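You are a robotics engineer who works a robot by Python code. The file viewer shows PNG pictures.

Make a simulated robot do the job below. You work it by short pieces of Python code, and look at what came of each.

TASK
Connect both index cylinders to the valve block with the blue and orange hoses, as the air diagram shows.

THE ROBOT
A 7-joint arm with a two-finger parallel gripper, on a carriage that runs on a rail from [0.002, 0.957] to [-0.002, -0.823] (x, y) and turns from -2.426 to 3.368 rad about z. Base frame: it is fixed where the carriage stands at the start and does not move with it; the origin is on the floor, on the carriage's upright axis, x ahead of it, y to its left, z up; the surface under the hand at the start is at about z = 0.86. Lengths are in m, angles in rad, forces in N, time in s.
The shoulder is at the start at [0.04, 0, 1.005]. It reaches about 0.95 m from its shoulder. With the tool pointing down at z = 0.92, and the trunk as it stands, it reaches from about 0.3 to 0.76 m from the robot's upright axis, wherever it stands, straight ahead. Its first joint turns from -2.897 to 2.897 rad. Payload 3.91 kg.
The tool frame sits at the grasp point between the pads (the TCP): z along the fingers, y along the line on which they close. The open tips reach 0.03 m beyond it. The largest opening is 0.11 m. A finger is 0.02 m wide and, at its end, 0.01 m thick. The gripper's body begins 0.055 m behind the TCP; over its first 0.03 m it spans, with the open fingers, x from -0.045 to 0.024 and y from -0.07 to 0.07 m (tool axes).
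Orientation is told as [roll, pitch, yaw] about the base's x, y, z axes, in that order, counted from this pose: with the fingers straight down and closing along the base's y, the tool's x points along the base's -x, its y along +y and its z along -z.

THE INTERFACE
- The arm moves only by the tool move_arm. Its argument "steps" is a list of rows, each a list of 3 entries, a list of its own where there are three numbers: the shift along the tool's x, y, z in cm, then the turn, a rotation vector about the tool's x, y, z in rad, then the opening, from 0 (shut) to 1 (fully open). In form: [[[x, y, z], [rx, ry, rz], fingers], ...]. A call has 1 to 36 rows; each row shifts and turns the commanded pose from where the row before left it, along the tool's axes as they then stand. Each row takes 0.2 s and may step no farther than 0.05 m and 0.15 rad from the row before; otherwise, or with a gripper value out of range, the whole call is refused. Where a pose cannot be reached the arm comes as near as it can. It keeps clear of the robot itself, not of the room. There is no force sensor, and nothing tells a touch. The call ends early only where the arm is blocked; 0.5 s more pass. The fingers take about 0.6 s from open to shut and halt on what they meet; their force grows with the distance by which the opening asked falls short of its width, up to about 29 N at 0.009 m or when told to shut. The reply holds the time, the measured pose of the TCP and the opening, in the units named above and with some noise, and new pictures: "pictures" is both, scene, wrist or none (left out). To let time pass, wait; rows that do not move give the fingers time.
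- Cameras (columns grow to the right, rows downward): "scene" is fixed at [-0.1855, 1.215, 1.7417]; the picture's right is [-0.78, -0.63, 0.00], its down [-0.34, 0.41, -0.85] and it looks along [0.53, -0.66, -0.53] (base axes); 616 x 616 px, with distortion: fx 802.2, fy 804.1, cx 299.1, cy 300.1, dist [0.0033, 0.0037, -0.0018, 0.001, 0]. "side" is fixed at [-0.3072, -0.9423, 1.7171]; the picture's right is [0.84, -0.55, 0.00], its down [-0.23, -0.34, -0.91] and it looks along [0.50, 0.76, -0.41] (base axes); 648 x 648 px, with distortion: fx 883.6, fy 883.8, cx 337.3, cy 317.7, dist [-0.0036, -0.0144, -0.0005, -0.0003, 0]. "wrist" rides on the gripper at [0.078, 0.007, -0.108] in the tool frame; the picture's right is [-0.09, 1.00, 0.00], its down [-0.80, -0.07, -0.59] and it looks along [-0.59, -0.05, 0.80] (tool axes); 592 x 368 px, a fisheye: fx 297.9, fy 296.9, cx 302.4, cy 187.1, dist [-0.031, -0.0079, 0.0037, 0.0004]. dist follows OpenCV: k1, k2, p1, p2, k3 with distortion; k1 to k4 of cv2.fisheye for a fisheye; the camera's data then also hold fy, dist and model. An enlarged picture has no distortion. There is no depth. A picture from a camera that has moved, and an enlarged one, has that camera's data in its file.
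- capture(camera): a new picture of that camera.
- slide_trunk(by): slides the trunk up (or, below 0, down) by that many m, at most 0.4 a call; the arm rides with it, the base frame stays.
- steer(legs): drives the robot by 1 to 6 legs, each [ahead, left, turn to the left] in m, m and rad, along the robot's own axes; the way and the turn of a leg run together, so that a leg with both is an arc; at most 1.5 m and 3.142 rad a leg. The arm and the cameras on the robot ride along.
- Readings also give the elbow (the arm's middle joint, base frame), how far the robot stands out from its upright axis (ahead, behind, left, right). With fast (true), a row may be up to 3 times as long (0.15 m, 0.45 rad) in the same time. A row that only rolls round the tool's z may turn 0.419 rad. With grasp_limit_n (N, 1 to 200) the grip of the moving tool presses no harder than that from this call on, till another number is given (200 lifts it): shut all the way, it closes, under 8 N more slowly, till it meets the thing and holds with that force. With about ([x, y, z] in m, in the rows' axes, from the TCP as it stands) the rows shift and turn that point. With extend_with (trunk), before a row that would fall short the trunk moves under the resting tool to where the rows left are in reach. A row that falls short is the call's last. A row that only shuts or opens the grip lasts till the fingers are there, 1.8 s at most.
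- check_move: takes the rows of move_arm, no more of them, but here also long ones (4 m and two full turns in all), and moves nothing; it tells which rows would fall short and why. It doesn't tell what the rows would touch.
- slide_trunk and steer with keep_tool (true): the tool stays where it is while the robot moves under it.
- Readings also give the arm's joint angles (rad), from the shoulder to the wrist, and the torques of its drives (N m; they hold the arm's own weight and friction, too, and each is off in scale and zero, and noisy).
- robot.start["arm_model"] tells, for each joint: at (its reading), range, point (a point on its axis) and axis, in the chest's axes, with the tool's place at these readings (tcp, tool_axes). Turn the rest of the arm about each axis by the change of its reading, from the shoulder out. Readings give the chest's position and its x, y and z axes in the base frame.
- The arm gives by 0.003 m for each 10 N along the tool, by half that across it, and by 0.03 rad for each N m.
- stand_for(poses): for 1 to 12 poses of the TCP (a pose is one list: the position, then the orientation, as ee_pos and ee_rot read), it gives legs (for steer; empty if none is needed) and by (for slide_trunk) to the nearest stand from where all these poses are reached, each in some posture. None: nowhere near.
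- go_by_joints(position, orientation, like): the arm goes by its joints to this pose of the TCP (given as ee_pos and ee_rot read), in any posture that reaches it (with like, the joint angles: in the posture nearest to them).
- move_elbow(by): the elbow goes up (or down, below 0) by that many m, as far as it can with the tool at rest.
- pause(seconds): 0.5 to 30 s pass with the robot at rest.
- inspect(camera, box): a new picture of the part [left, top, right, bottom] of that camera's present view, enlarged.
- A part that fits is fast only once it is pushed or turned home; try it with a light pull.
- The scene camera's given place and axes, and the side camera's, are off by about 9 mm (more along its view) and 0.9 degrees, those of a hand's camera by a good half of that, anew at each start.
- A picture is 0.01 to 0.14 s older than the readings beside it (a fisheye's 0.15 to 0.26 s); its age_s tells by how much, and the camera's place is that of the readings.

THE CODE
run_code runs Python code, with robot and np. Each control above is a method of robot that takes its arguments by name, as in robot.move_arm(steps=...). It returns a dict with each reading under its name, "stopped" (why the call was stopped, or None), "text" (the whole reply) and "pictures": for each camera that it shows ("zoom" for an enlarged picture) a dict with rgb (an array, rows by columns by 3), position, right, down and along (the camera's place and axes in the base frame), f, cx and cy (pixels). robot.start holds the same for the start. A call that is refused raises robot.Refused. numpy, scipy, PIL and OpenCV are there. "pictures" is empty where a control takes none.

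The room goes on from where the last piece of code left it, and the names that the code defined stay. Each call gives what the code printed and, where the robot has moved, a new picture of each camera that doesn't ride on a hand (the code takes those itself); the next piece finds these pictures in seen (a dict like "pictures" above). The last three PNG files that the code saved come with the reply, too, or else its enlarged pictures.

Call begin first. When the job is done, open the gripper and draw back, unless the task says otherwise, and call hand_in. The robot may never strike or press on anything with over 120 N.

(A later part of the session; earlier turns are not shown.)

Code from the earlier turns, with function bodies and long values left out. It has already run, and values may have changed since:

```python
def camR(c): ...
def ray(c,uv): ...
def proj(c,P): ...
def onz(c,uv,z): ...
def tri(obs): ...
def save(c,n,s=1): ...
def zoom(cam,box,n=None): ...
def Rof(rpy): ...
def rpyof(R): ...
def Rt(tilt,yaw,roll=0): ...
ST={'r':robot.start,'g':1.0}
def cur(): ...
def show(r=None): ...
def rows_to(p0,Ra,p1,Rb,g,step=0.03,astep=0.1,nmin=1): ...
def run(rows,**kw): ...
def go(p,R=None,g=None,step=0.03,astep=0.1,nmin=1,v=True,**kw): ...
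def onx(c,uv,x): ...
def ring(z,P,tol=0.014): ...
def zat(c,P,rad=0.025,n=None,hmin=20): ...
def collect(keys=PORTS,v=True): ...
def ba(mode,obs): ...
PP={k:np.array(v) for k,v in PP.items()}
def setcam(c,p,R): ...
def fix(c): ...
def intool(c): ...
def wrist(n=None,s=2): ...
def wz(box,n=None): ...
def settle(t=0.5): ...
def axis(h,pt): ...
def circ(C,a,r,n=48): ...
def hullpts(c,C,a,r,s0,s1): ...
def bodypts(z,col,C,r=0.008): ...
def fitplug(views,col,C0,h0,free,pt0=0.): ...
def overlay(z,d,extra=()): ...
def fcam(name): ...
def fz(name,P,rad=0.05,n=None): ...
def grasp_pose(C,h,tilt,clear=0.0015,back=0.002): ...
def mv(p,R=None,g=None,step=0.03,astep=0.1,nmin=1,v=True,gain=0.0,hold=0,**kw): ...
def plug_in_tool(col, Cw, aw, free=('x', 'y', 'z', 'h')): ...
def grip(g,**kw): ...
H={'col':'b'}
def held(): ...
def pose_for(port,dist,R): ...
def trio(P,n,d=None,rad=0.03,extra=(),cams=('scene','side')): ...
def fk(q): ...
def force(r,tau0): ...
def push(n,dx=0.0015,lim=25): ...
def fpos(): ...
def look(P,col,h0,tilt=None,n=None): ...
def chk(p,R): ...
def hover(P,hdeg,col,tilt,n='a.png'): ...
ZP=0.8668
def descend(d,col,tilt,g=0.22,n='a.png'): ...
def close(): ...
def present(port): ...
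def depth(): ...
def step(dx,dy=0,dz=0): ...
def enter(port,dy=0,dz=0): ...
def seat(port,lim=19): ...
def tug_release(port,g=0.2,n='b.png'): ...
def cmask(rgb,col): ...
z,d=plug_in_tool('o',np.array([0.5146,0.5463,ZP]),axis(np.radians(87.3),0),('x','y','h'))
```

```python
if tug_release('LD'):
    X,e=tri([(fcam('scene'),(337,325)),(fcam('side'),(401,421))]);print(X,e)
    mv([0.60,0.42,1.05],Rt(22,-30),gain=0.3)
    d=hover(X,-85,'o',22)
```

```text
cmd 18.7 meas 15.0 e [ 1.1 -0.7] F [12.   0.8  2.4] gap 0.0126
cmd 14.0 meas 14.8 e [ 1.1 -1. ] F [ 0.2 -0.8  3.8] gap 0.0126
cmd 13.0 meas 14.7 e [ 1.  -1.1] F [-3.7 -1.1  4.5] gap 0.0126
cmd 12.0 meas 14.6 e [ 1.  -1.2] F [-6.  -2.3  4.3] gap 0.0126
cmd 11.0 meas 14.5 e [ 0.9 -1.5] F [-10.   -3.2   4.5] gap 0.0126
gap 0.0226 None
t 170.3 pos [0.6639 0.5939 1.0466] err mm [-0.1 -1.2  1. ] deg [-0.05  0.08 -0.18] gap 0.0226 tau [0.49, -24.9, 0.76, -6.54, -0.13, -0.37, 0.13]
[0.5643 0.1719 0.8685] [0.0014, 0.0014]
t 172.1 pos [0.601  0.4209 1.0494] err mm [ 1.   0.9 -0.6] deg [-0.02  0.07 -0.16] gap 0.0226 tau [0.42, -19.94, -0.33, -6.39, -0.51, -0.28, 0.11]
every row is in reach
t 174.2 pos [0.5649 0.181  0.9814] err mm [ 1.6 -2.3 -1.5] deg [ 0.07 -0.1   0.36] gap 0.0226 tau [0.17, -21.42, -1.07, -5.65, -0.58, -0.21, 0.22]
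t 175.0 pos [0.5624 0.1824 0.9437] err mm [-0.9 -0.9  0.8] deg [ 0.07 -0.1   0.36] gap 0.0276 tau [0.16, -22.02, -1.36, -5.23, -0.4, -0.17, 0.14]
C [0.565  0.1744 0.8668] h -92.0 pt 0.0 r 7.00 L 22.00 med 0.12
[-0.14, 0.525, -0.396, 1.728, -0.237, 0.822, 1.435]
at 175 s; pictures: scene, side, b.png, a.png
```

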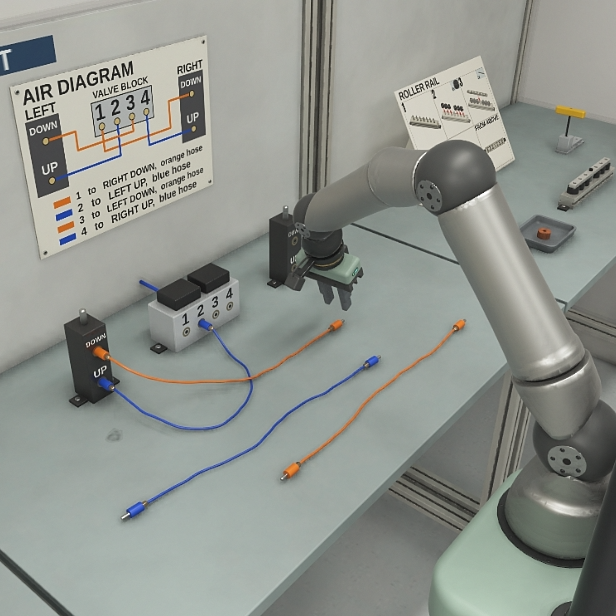

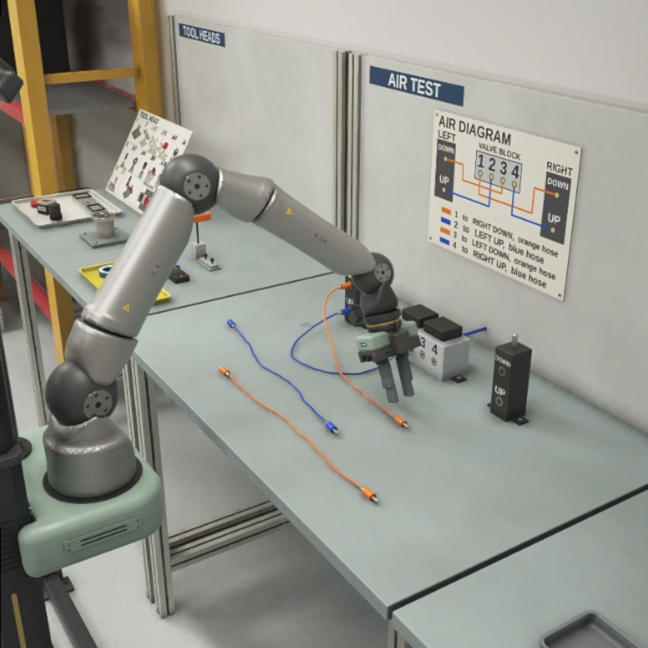

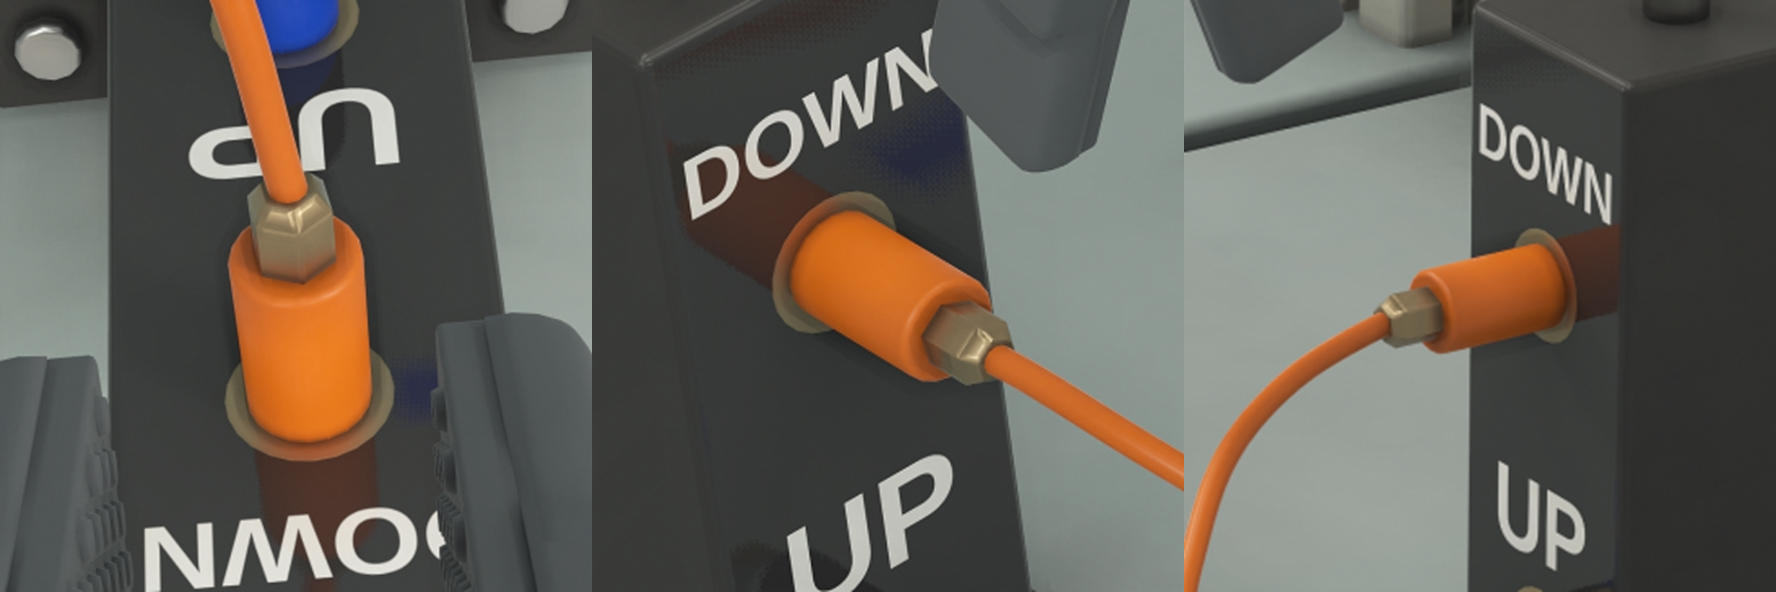

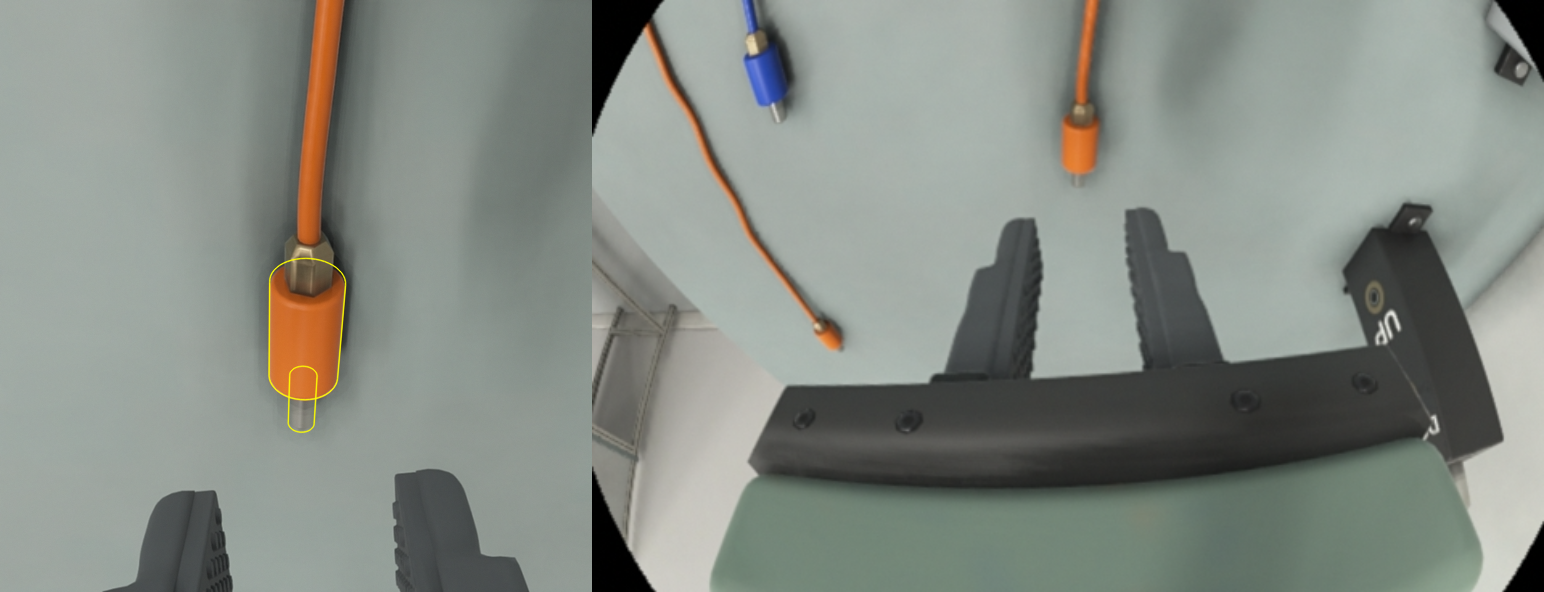

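```python
d=descend(d,'o',22,g=0.22)
```

```text
t 176.9 pos [0.5662 0.1866 0.9094] err mm [0.8 0.7 1. ] deg [-0.   -0.05 -0.13] gap 0.0244 tau [0.34, -23.49, -1.77, -5.18, -0.44, -0.15, 0.11]
C [0.5651 0.1745 0.8668] h -91.9 pt 0.0 r 7.00 L 22.00 med 0.12
t 178.6 pos [0.5658 0.1867 0.8915] err mm [ 0.3  0.7 -0.9] deg [-0.   -0.05 -0.26] gap 0.0244 tau [0.11, -23.51, -1.74, -4.89, -0.42, -0.04, 0.16]
C [0.5655 0.1739 0.8668] h -91.7 pt 0.0 r 7.00 L 22.00 med 0.14
{'col': 'o', 'C': array([-0.0016,  0.0004,  0.0282]), 'a': array([-0.9272,  0.0029,  0.3746]), 'tilt': 22}
at 179 s; pictures: scene, side, a.png
```

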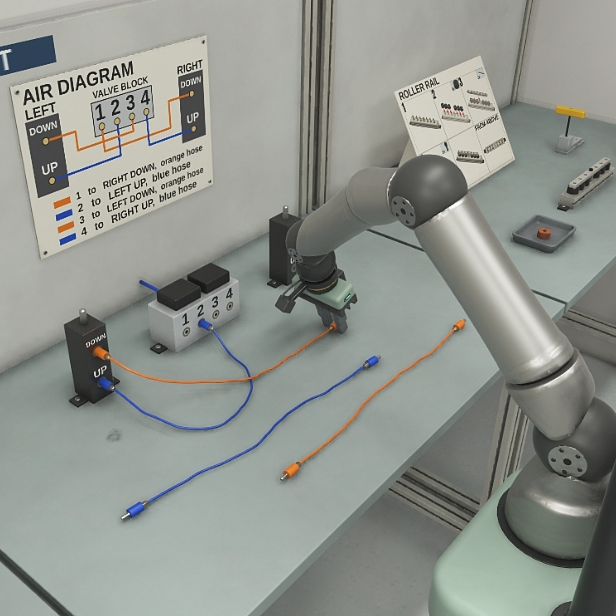

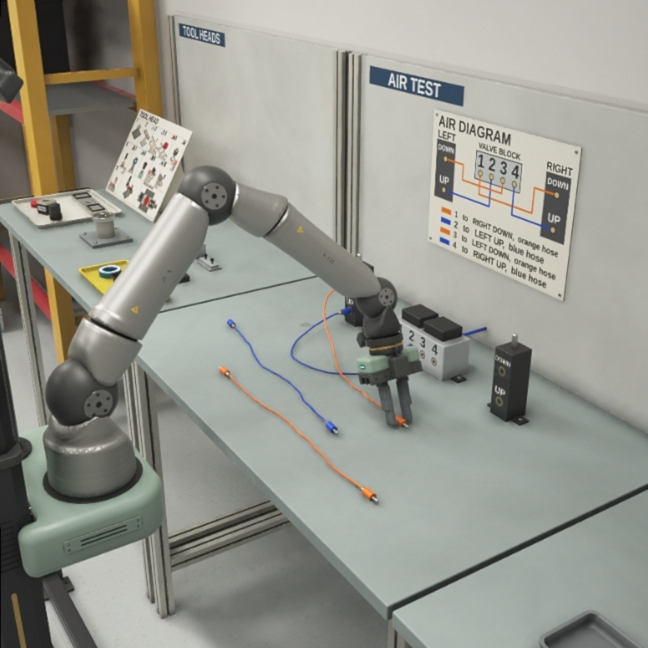

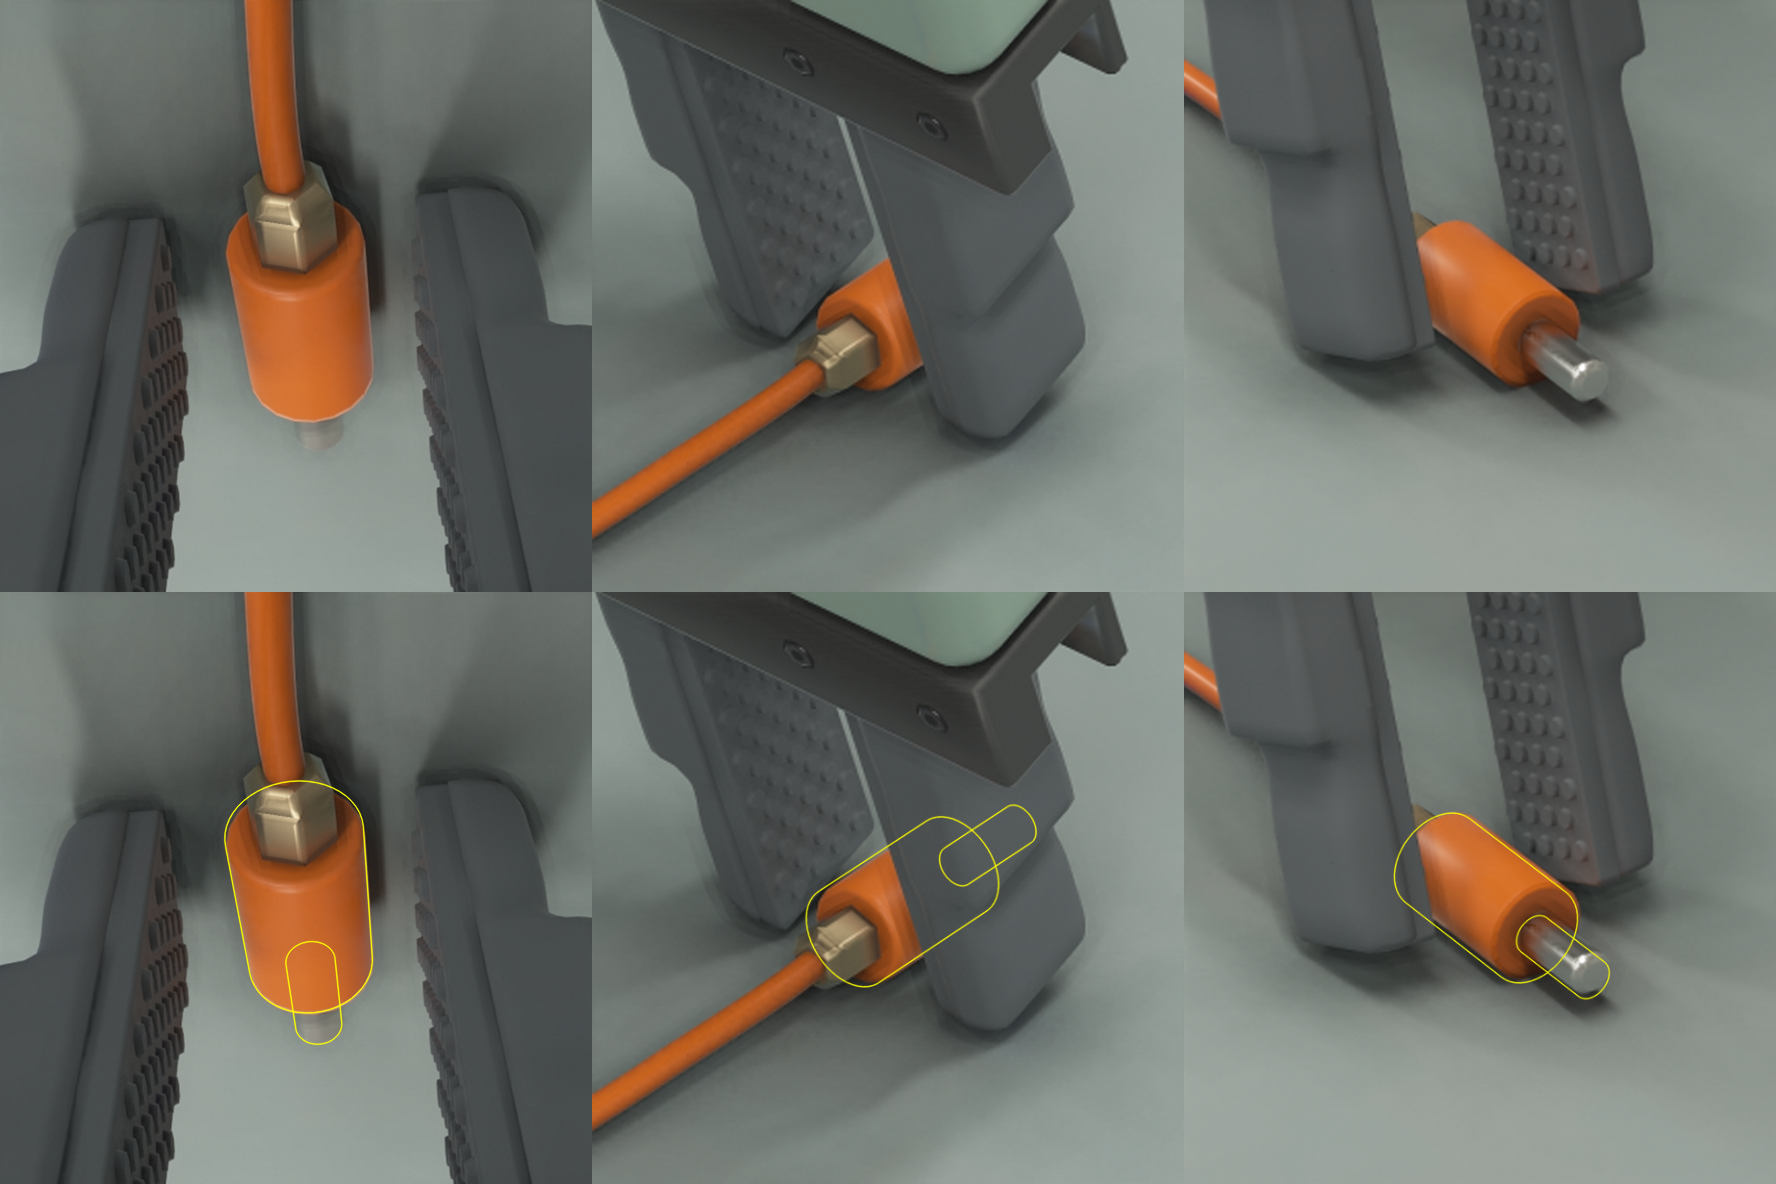

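```python
close()
mv(ST['cp']+[0.0,0.02,0.045],step=0.012,v=False)
mv([0.585,0.25,0.95],Rt(22,-55),step=0.02,astep=0.08,gain=0.3)
mv([0.63,0.305,0.945],Rt(22,-15),step=0.02,astep=0.08,gain=0.3)
Z=present('P3');print(held()['tip']-PP['P3'])
```

```text
gap 0.0184 None
gap 0.0125 None
t 184.2 pos [0.5851 0.25   0.9507] err mm [0.1 0.  0.7] deg [-0.01  0.32 -0.23] gap 0.0124 tau [0.28, -20.67, -0.53, -5.58, -0.32, -0.24, 0.19]
t 186.5 pos [0.6303 0.3044 0.9454] err mm [ 0.3 -0.6  0.4] deg [-0.09  0.08  0.35] gap 0.0124 tau [0.58, -22.37, 0.94, -5.53, -0.03, -0.61, 0.14]
t 187.8 pos [0.6638 0.3271 0.9202] err mm [-0.1  0.8 -0.9] deg [ 0.05 -0.12  0.14] gap 0.0124 tau [0.56, -24.16, 2.03, -5.42, 0.03, -0.62, 0.2]
t 189.0 pos [0.6889 0.3257 0.9209] err mm [-0.  -0.6 -0.2] deg [ 0.05 -0.12  0.02] gap 0.0124 tau [0.17, -25.52, 1.59, -5.85, -0.08, -0.59, 0.19]
[-0.01   -0.0002 -0.    ]
at 189 s; pictures: scene, side, a.png
```

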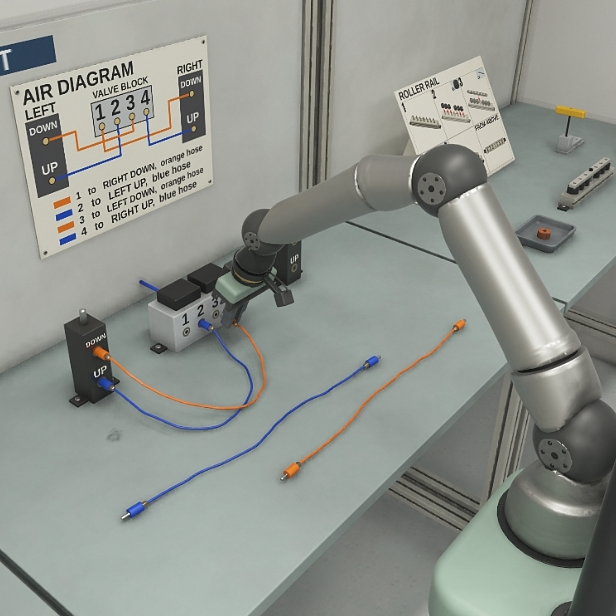

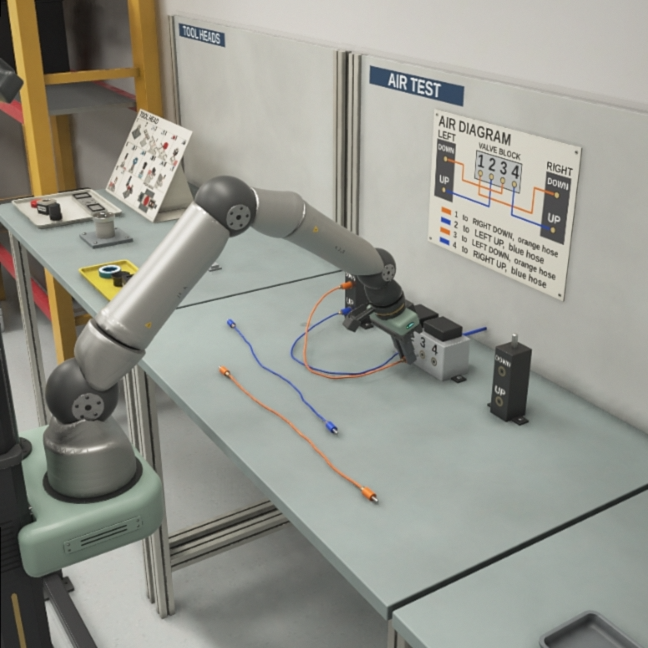

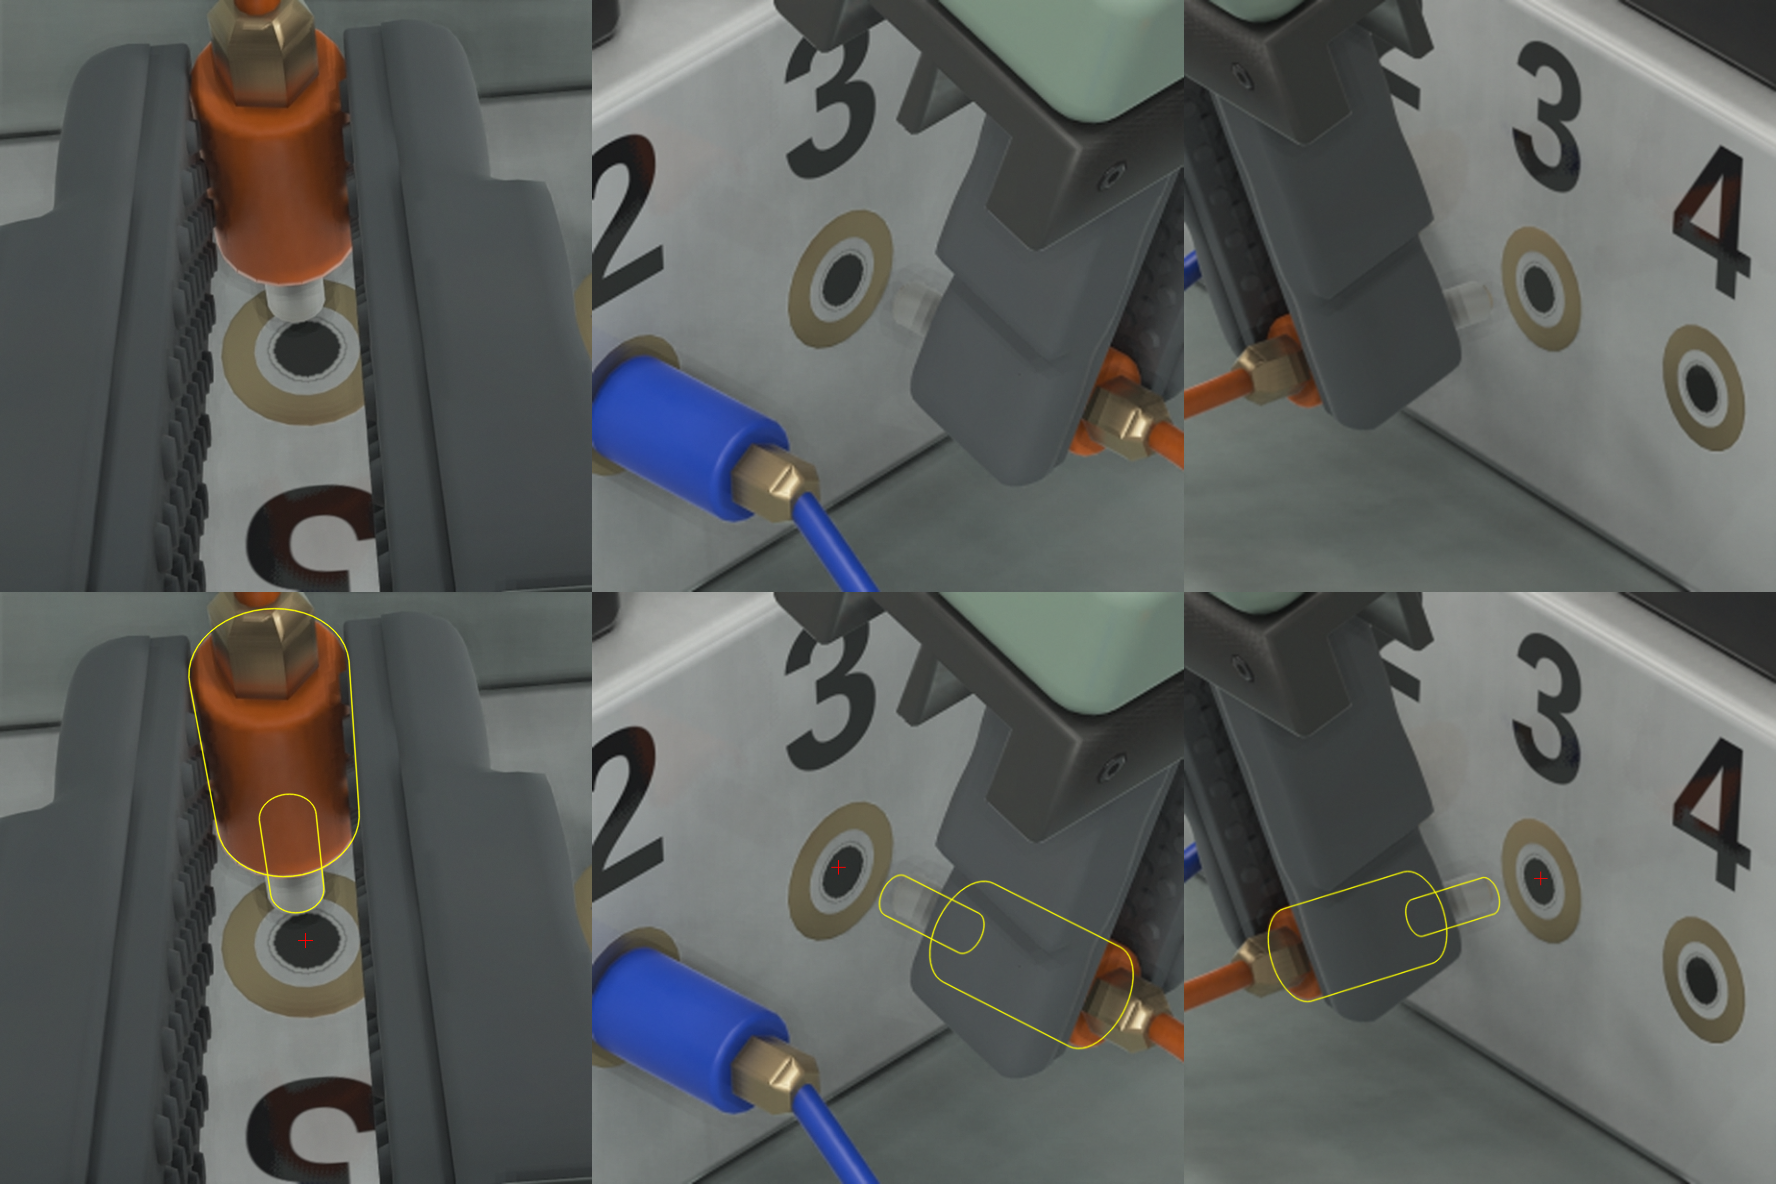

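```python
if enter('P3',dy=0.0003,dz=-0.0008): Z=seat('P3')
else: Z=trio(PP['P3']-[0.010,0,0],'a.png')
```

```text
cmd -1.7 meas -2.5 e [0.6 1. ] F [-0.1 -0.   0.3] gap 0.0124
cmd 0.1 meas -0.1 e [-1. -1.] F [ 0.   0.4 -0. ] gap 0.0124
cmd 1.9 meas 2.8 e [ 0.3 -0.5] F [-0.  -0.1  0.4] gap 0.0124
cmd 3.7 meas 1.8 e [-0.  -0.4] F [ 2.1 -0.5  0.5] gap 0.0124
cmd 5.5 meas 4.4 e [-0.1 -0.6] F [ 3.6 -1.3  0.5] gap 0.0124
cmd 7.3 meas 7.5 e [-0.3  0.3] F [ 3.3 -0.7  0.1] gap 0.0124
cmd 9.1 meas 8.3 e [-0.4 -0.2] F [ 6.8 -0.3 -1. ] gap 0.0124
cmd 10.3 meas 8.5 e [-0.4 -0.2] F [ 7.3 -0.5 -1. ] gap 0.0124
cmd 11.5 meas 8.7 e [-1.2 -0.6] F [ 9.9 -0.3 -1. ] gap 0.0124
cmd 12.7 meas 9.1 e [-1.2 -0.5] F [11.4 -0.4 -0.5] gap 0.0124
cmd 13.9 meas 12.3 e [-0.6 -0.5] F [10.6 -0.8 -0.4] gap 0.0124
cmd 15.1 meas 12.3 e [0.2 0.7] F [ 9.7 -0.6 -0.5] gap 0.0124
cmd 16.3 meas 14.2 e [0.4 0.9] F [10.3 -0.5 -1.9] gap 0.0124
cmd 17.5 meas 14.6 e [0.4 1. ] F [12.  -1.5 -0.7] gap 0.0124
cmd 18.7 meas 14.7 e [0.4 1.1] F [14.9 -1.2 -2.7] gap 0.0124
cmd 19.9 meas 14.2 e [0.1 0.1] F [19.6 -0.8 -4. ] gap 0.0124
at 200 s; pictures: scene, side, a.png
```

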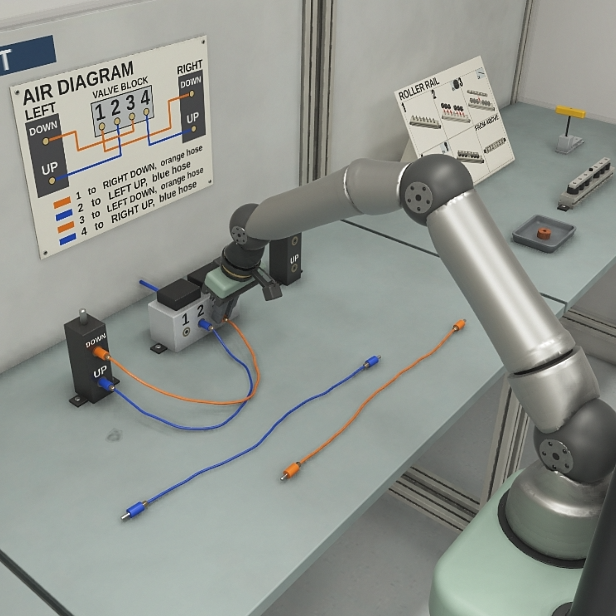

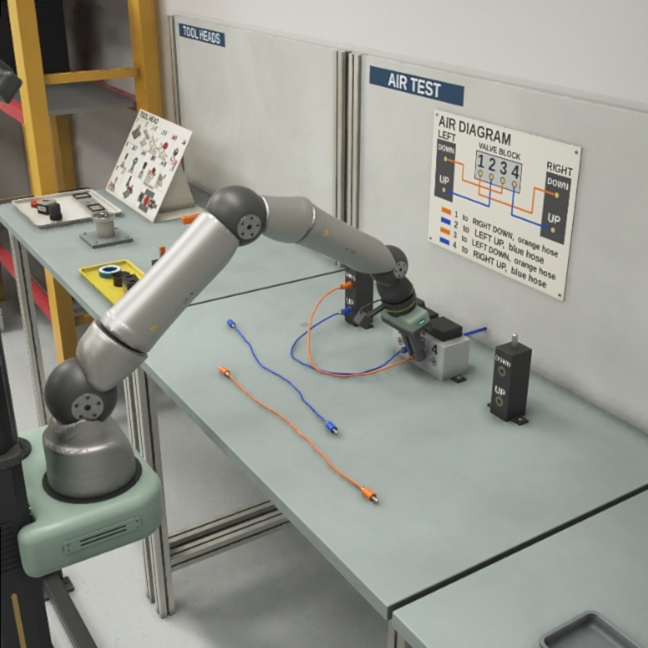

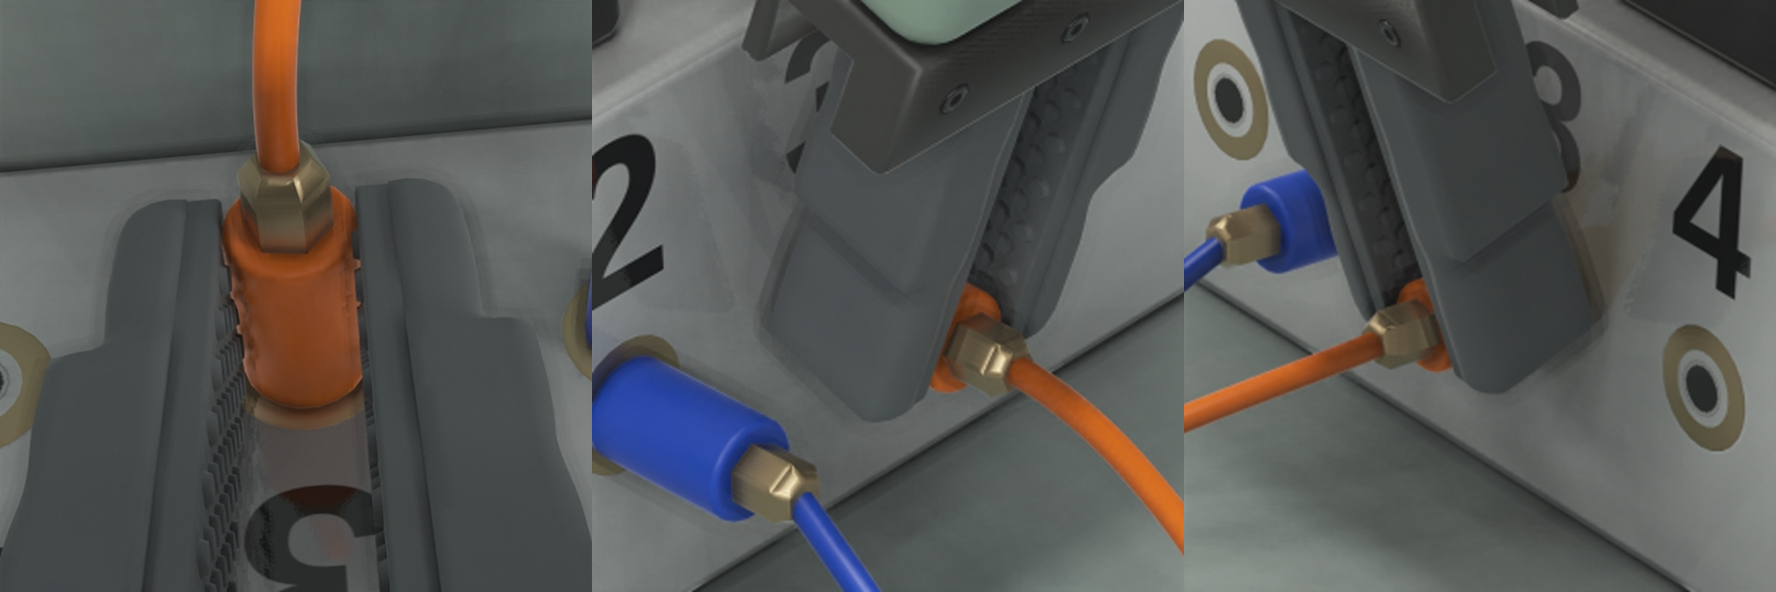

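```python
if tug_release('P3'):
    X,e=tri([(fcam('scene'),(373,361)),(fcam('side'),(331,427))]);print(X,e)
    mv([0.55,0.28,1.02],Rt(29,-40),gain=0.3)
    d=hover(X,-88,'b',29)
```

```text
cmd 17.9 meas 14.3 e [ 0.1 -0. ] F [13.4 -1.4 -2.2] gap 0.0124
cmd 13.3 meas 14.1 e [ 0.1 -0.2] F [ 2.1 -0.9  1.3] gap 0.0124
cmd 12.3 meas 14.0 e [ 0.1 -0.3] F [-2.8 -0.8  2.8] gap 0.0124
cmd 11.3 meas 13.8 e [ 0.1 -0.4] F [-7.1 -1.4  2.6] gap 0.0124
gap 0.0223 None
t 206.5 pos [0.6646 0.3244 0.9814] err mm [ 1.8 -2.  -0.8] deg [0.09 0.15 0.27] gap 0.0223 tau [-0.09, -22.66, 1.4, -6.14, -0.09, -0.39, 0.21]
[0.4437 0.223  0.8699] [0.0007, 0.0007]
t 208.6 pos [0.5501 0.28   1.0186] err mm [ 0.1  0.  -1.4] deg [-0.26  0.16 -0.16] gap 0.0223 tau [0.68, -17.09, 0.12, -5.93, -0.26, -0.41, 0.11]
every row is in reach
t 210.5 pos [0.4424 0.2375 0.9835] err mm [-0.8  0.2  1.1] deg [ 0.07  0.   -0.18] gap 0.0223 tau [-0.05, -13.9, 0.06, -5.32, -0.69, 0.22, 0.17]
t 211.3 pos [0.443  0.2384 0.9422] err mm [-0.2  1.1 -0.2] deg [ 0.07 -0.2   0.16] gap 0.0272 tau [0.42, -15.9, 0.01, -4.37, -0.44, 0.1, 0.12]
C [0.447  0.225  0.8668] h -96.1 pt 0.0 r 7.00 L 22.00 med 0.06
[-0.276, 0.262, -0.325, 2.161, -0.614, 0.791, 1.948]
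at 211 s; pictures: scene, side, b.png, a.png
```

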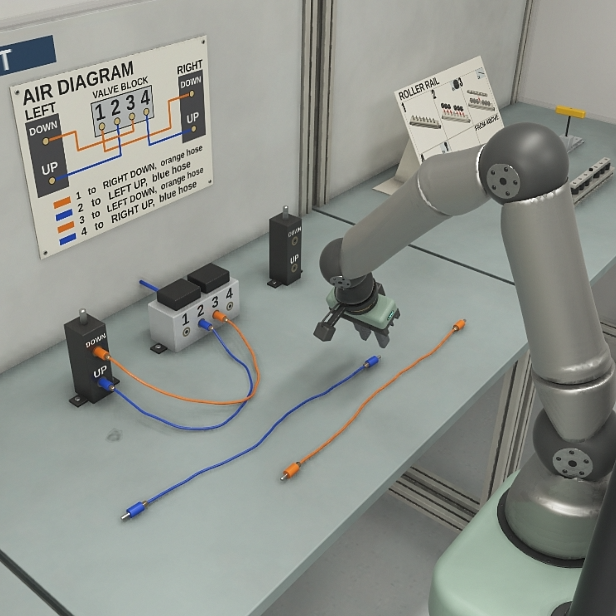

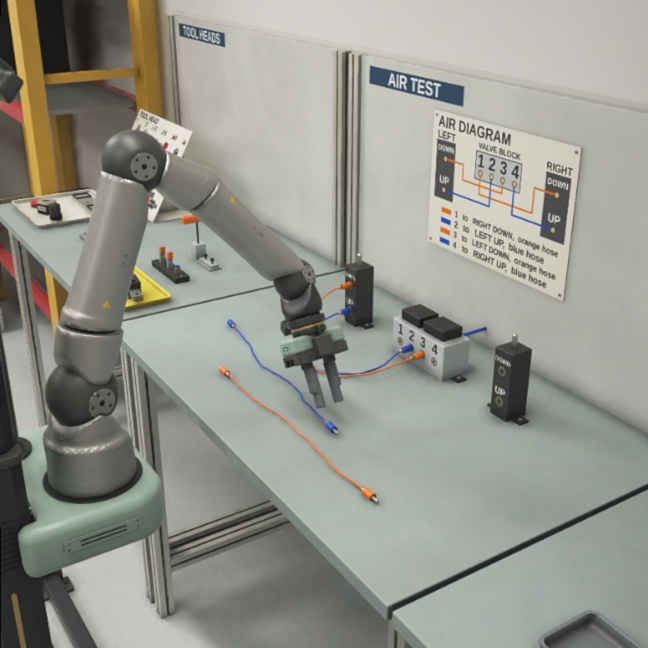

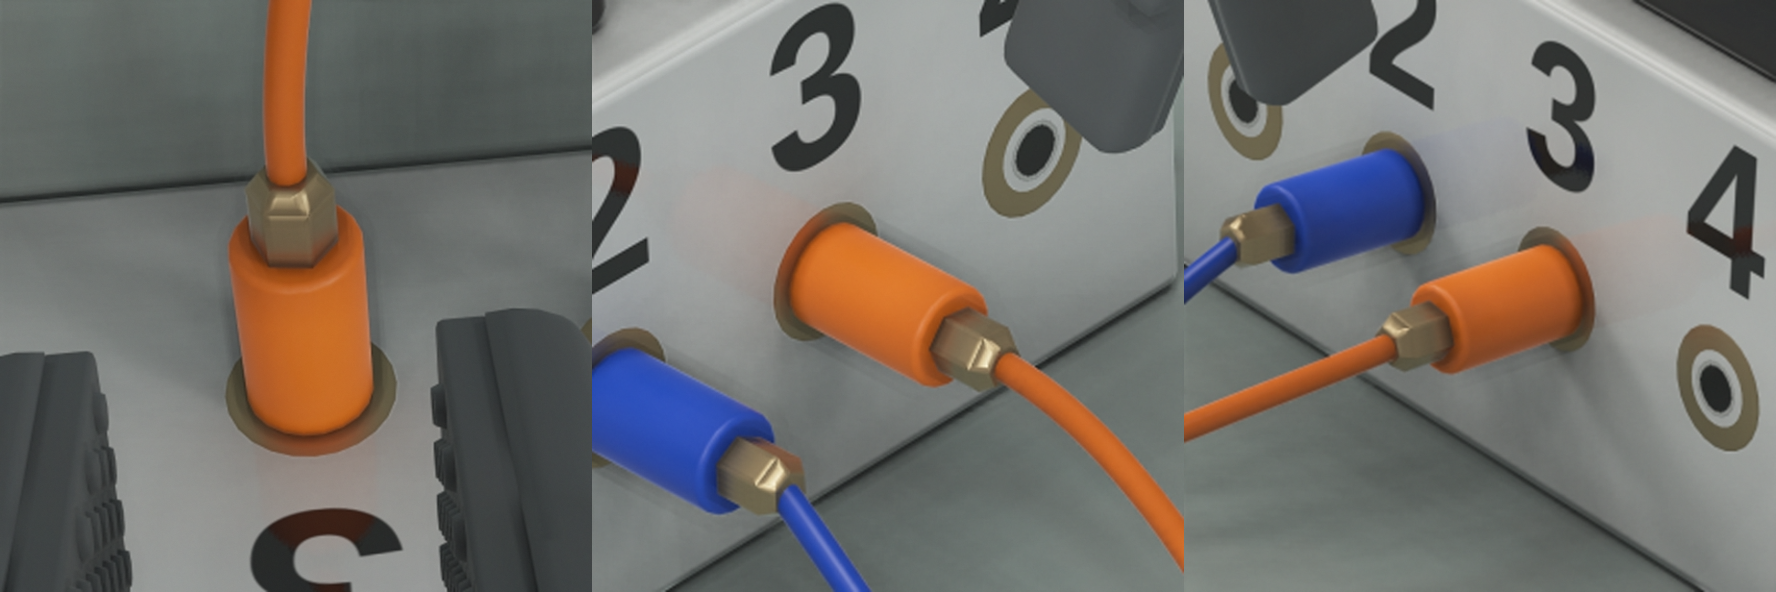

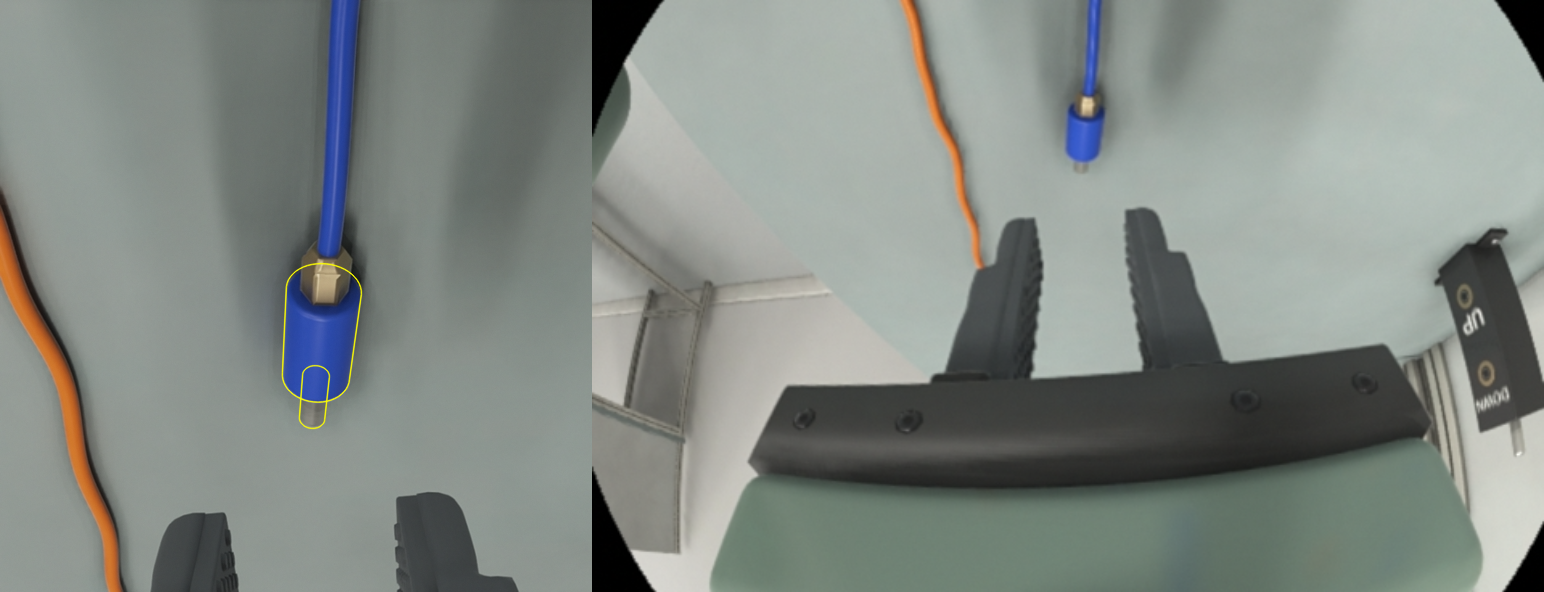

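```python
d=descend(d,'b',29,g=0.22)
```

```text
t 213.0 pos [0.4478 0.2377 0.909 ] err mm [-0.8 -1.5  1.1] deg [ 0.01 -0.    0.01] gap 0.0243 tau [-0.06, -17.66, -0.51, -4.0, -0.49, 0.12, 0.22]
C [0.4467 0.2249 0.8668] h -96.1 pt 0.0 r 7.00 L 22.00 med 0.07
t 214.6 pos [0.4487 0.2388 0.8917] err mm [ 0.5 -0.3 -0.2] deg [ 0.01 -0.   -0.09] gap 0.0243 tau [0.15, -18.26, -0.44, -3.79, -0.42, 0.32, 0.1]
C [0.446  0.2242 0.8668] h -95.8 pt 0.0 r 7.00 L 22.00 med 0.07
{'col': 'b', 'C': array([-0.001 , -0.0006,  0.0292]), 'a': array([-0.8746,  0.004 ,  0.4848]), 'tilt': 29}
at 215 s; pictures: scene, side, a.png
```

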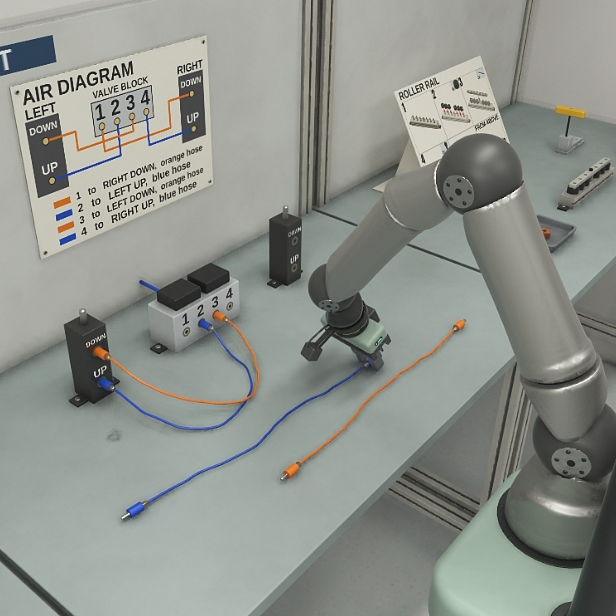

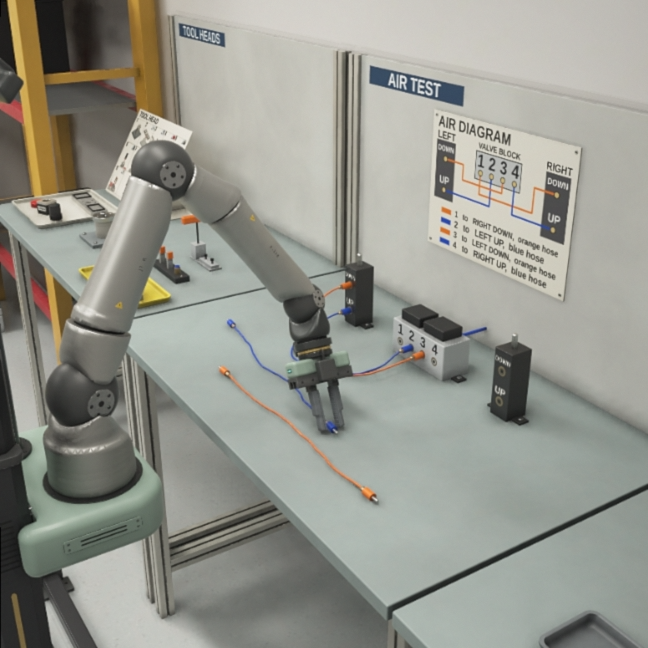

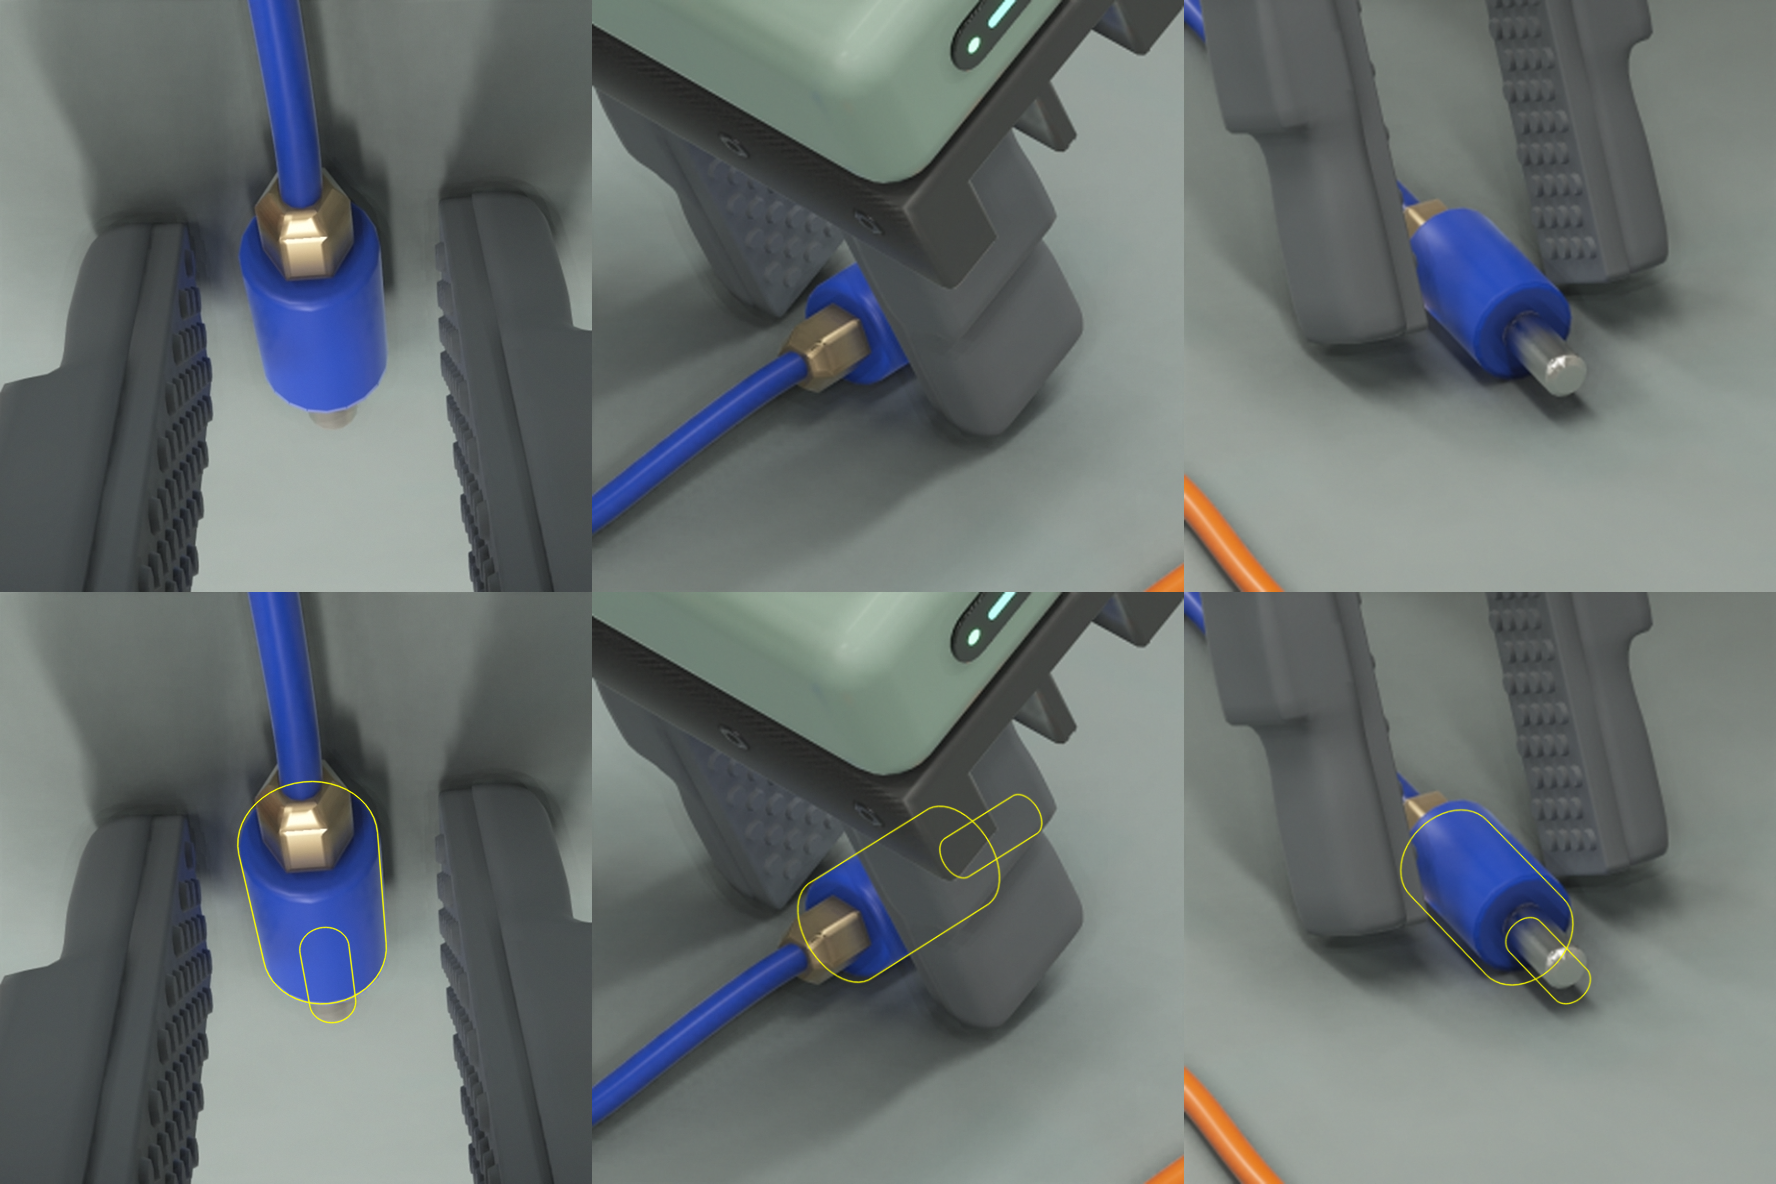

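```python
close()
mv(ST['cp']+[0.0,-0.005,0.04],step=0.012,v=False)
mv([0.47,0.09,0.935],Rt(29,-80),step=0.015,astep=0.08,gain=0.3)
mv([0.55,0.06,0.935],Rt(29,-40),step=0.015,astep=0.08,gain=0.3)
mv([0.62,0.08,0.935],Rt(29,-10),step=0.015,astep=0.08,gain=0.3)
Z=present('RU');print(held()['tip']-PP['RU'])
```

```text
gap 0.0184 None
gap 0.0124 None
t 219.9 pos [0.4708 0.0901 0.9339] err mm [ 0.8  0.1 -1.1] deg [ 0.04  0.16 -0.24] gap 0.0124 tau [0.35, -18.26, -0.87, -5.26, -0.49, -0.04, 0.15]
t 222.2 pos [0.5503 0.0605 0.9342] err mm [ 0.3  0.5 -0.8] deg [ 0.12 -0.09  0.21] gap 0.0124 tau [0.26, -21.75, 1.22, -5.35, -0.14, -0.66, 0.19]
t 224.2 pos [0.6199 0.0796 0.9342] err mm [-0.1 -0.4 -0.8] deg [ 0.05 -0.   -0.06] gap 0.0124 tau [0.47, -23.93, 3.34, -5.34, -0.02, -0.78, 0.19]
t 225.5 pos [0.6608 0.0952 0.9214] err mm [-0.1  0.2  1. ] deg [ 0.05 -0.05 -0.09] gap 0.0124 tau [-0.04, -25.48, 4.31, -5.42, 0.12, -0.62, 0.18]
t 226.8 pos [0.6866 0.0938 0.9211] err mm [ 0.7 -1.2  0.7] deg [-0.05 -0.05 -0.2 ] gap 0.0124 tau [0.52, -26.77, 4.62, -5.16, 0.13, -0.75, 0.11]
[-0.0098 -0.0004  0.0002]
at 227 s; pictures: scene, side, a.png
```

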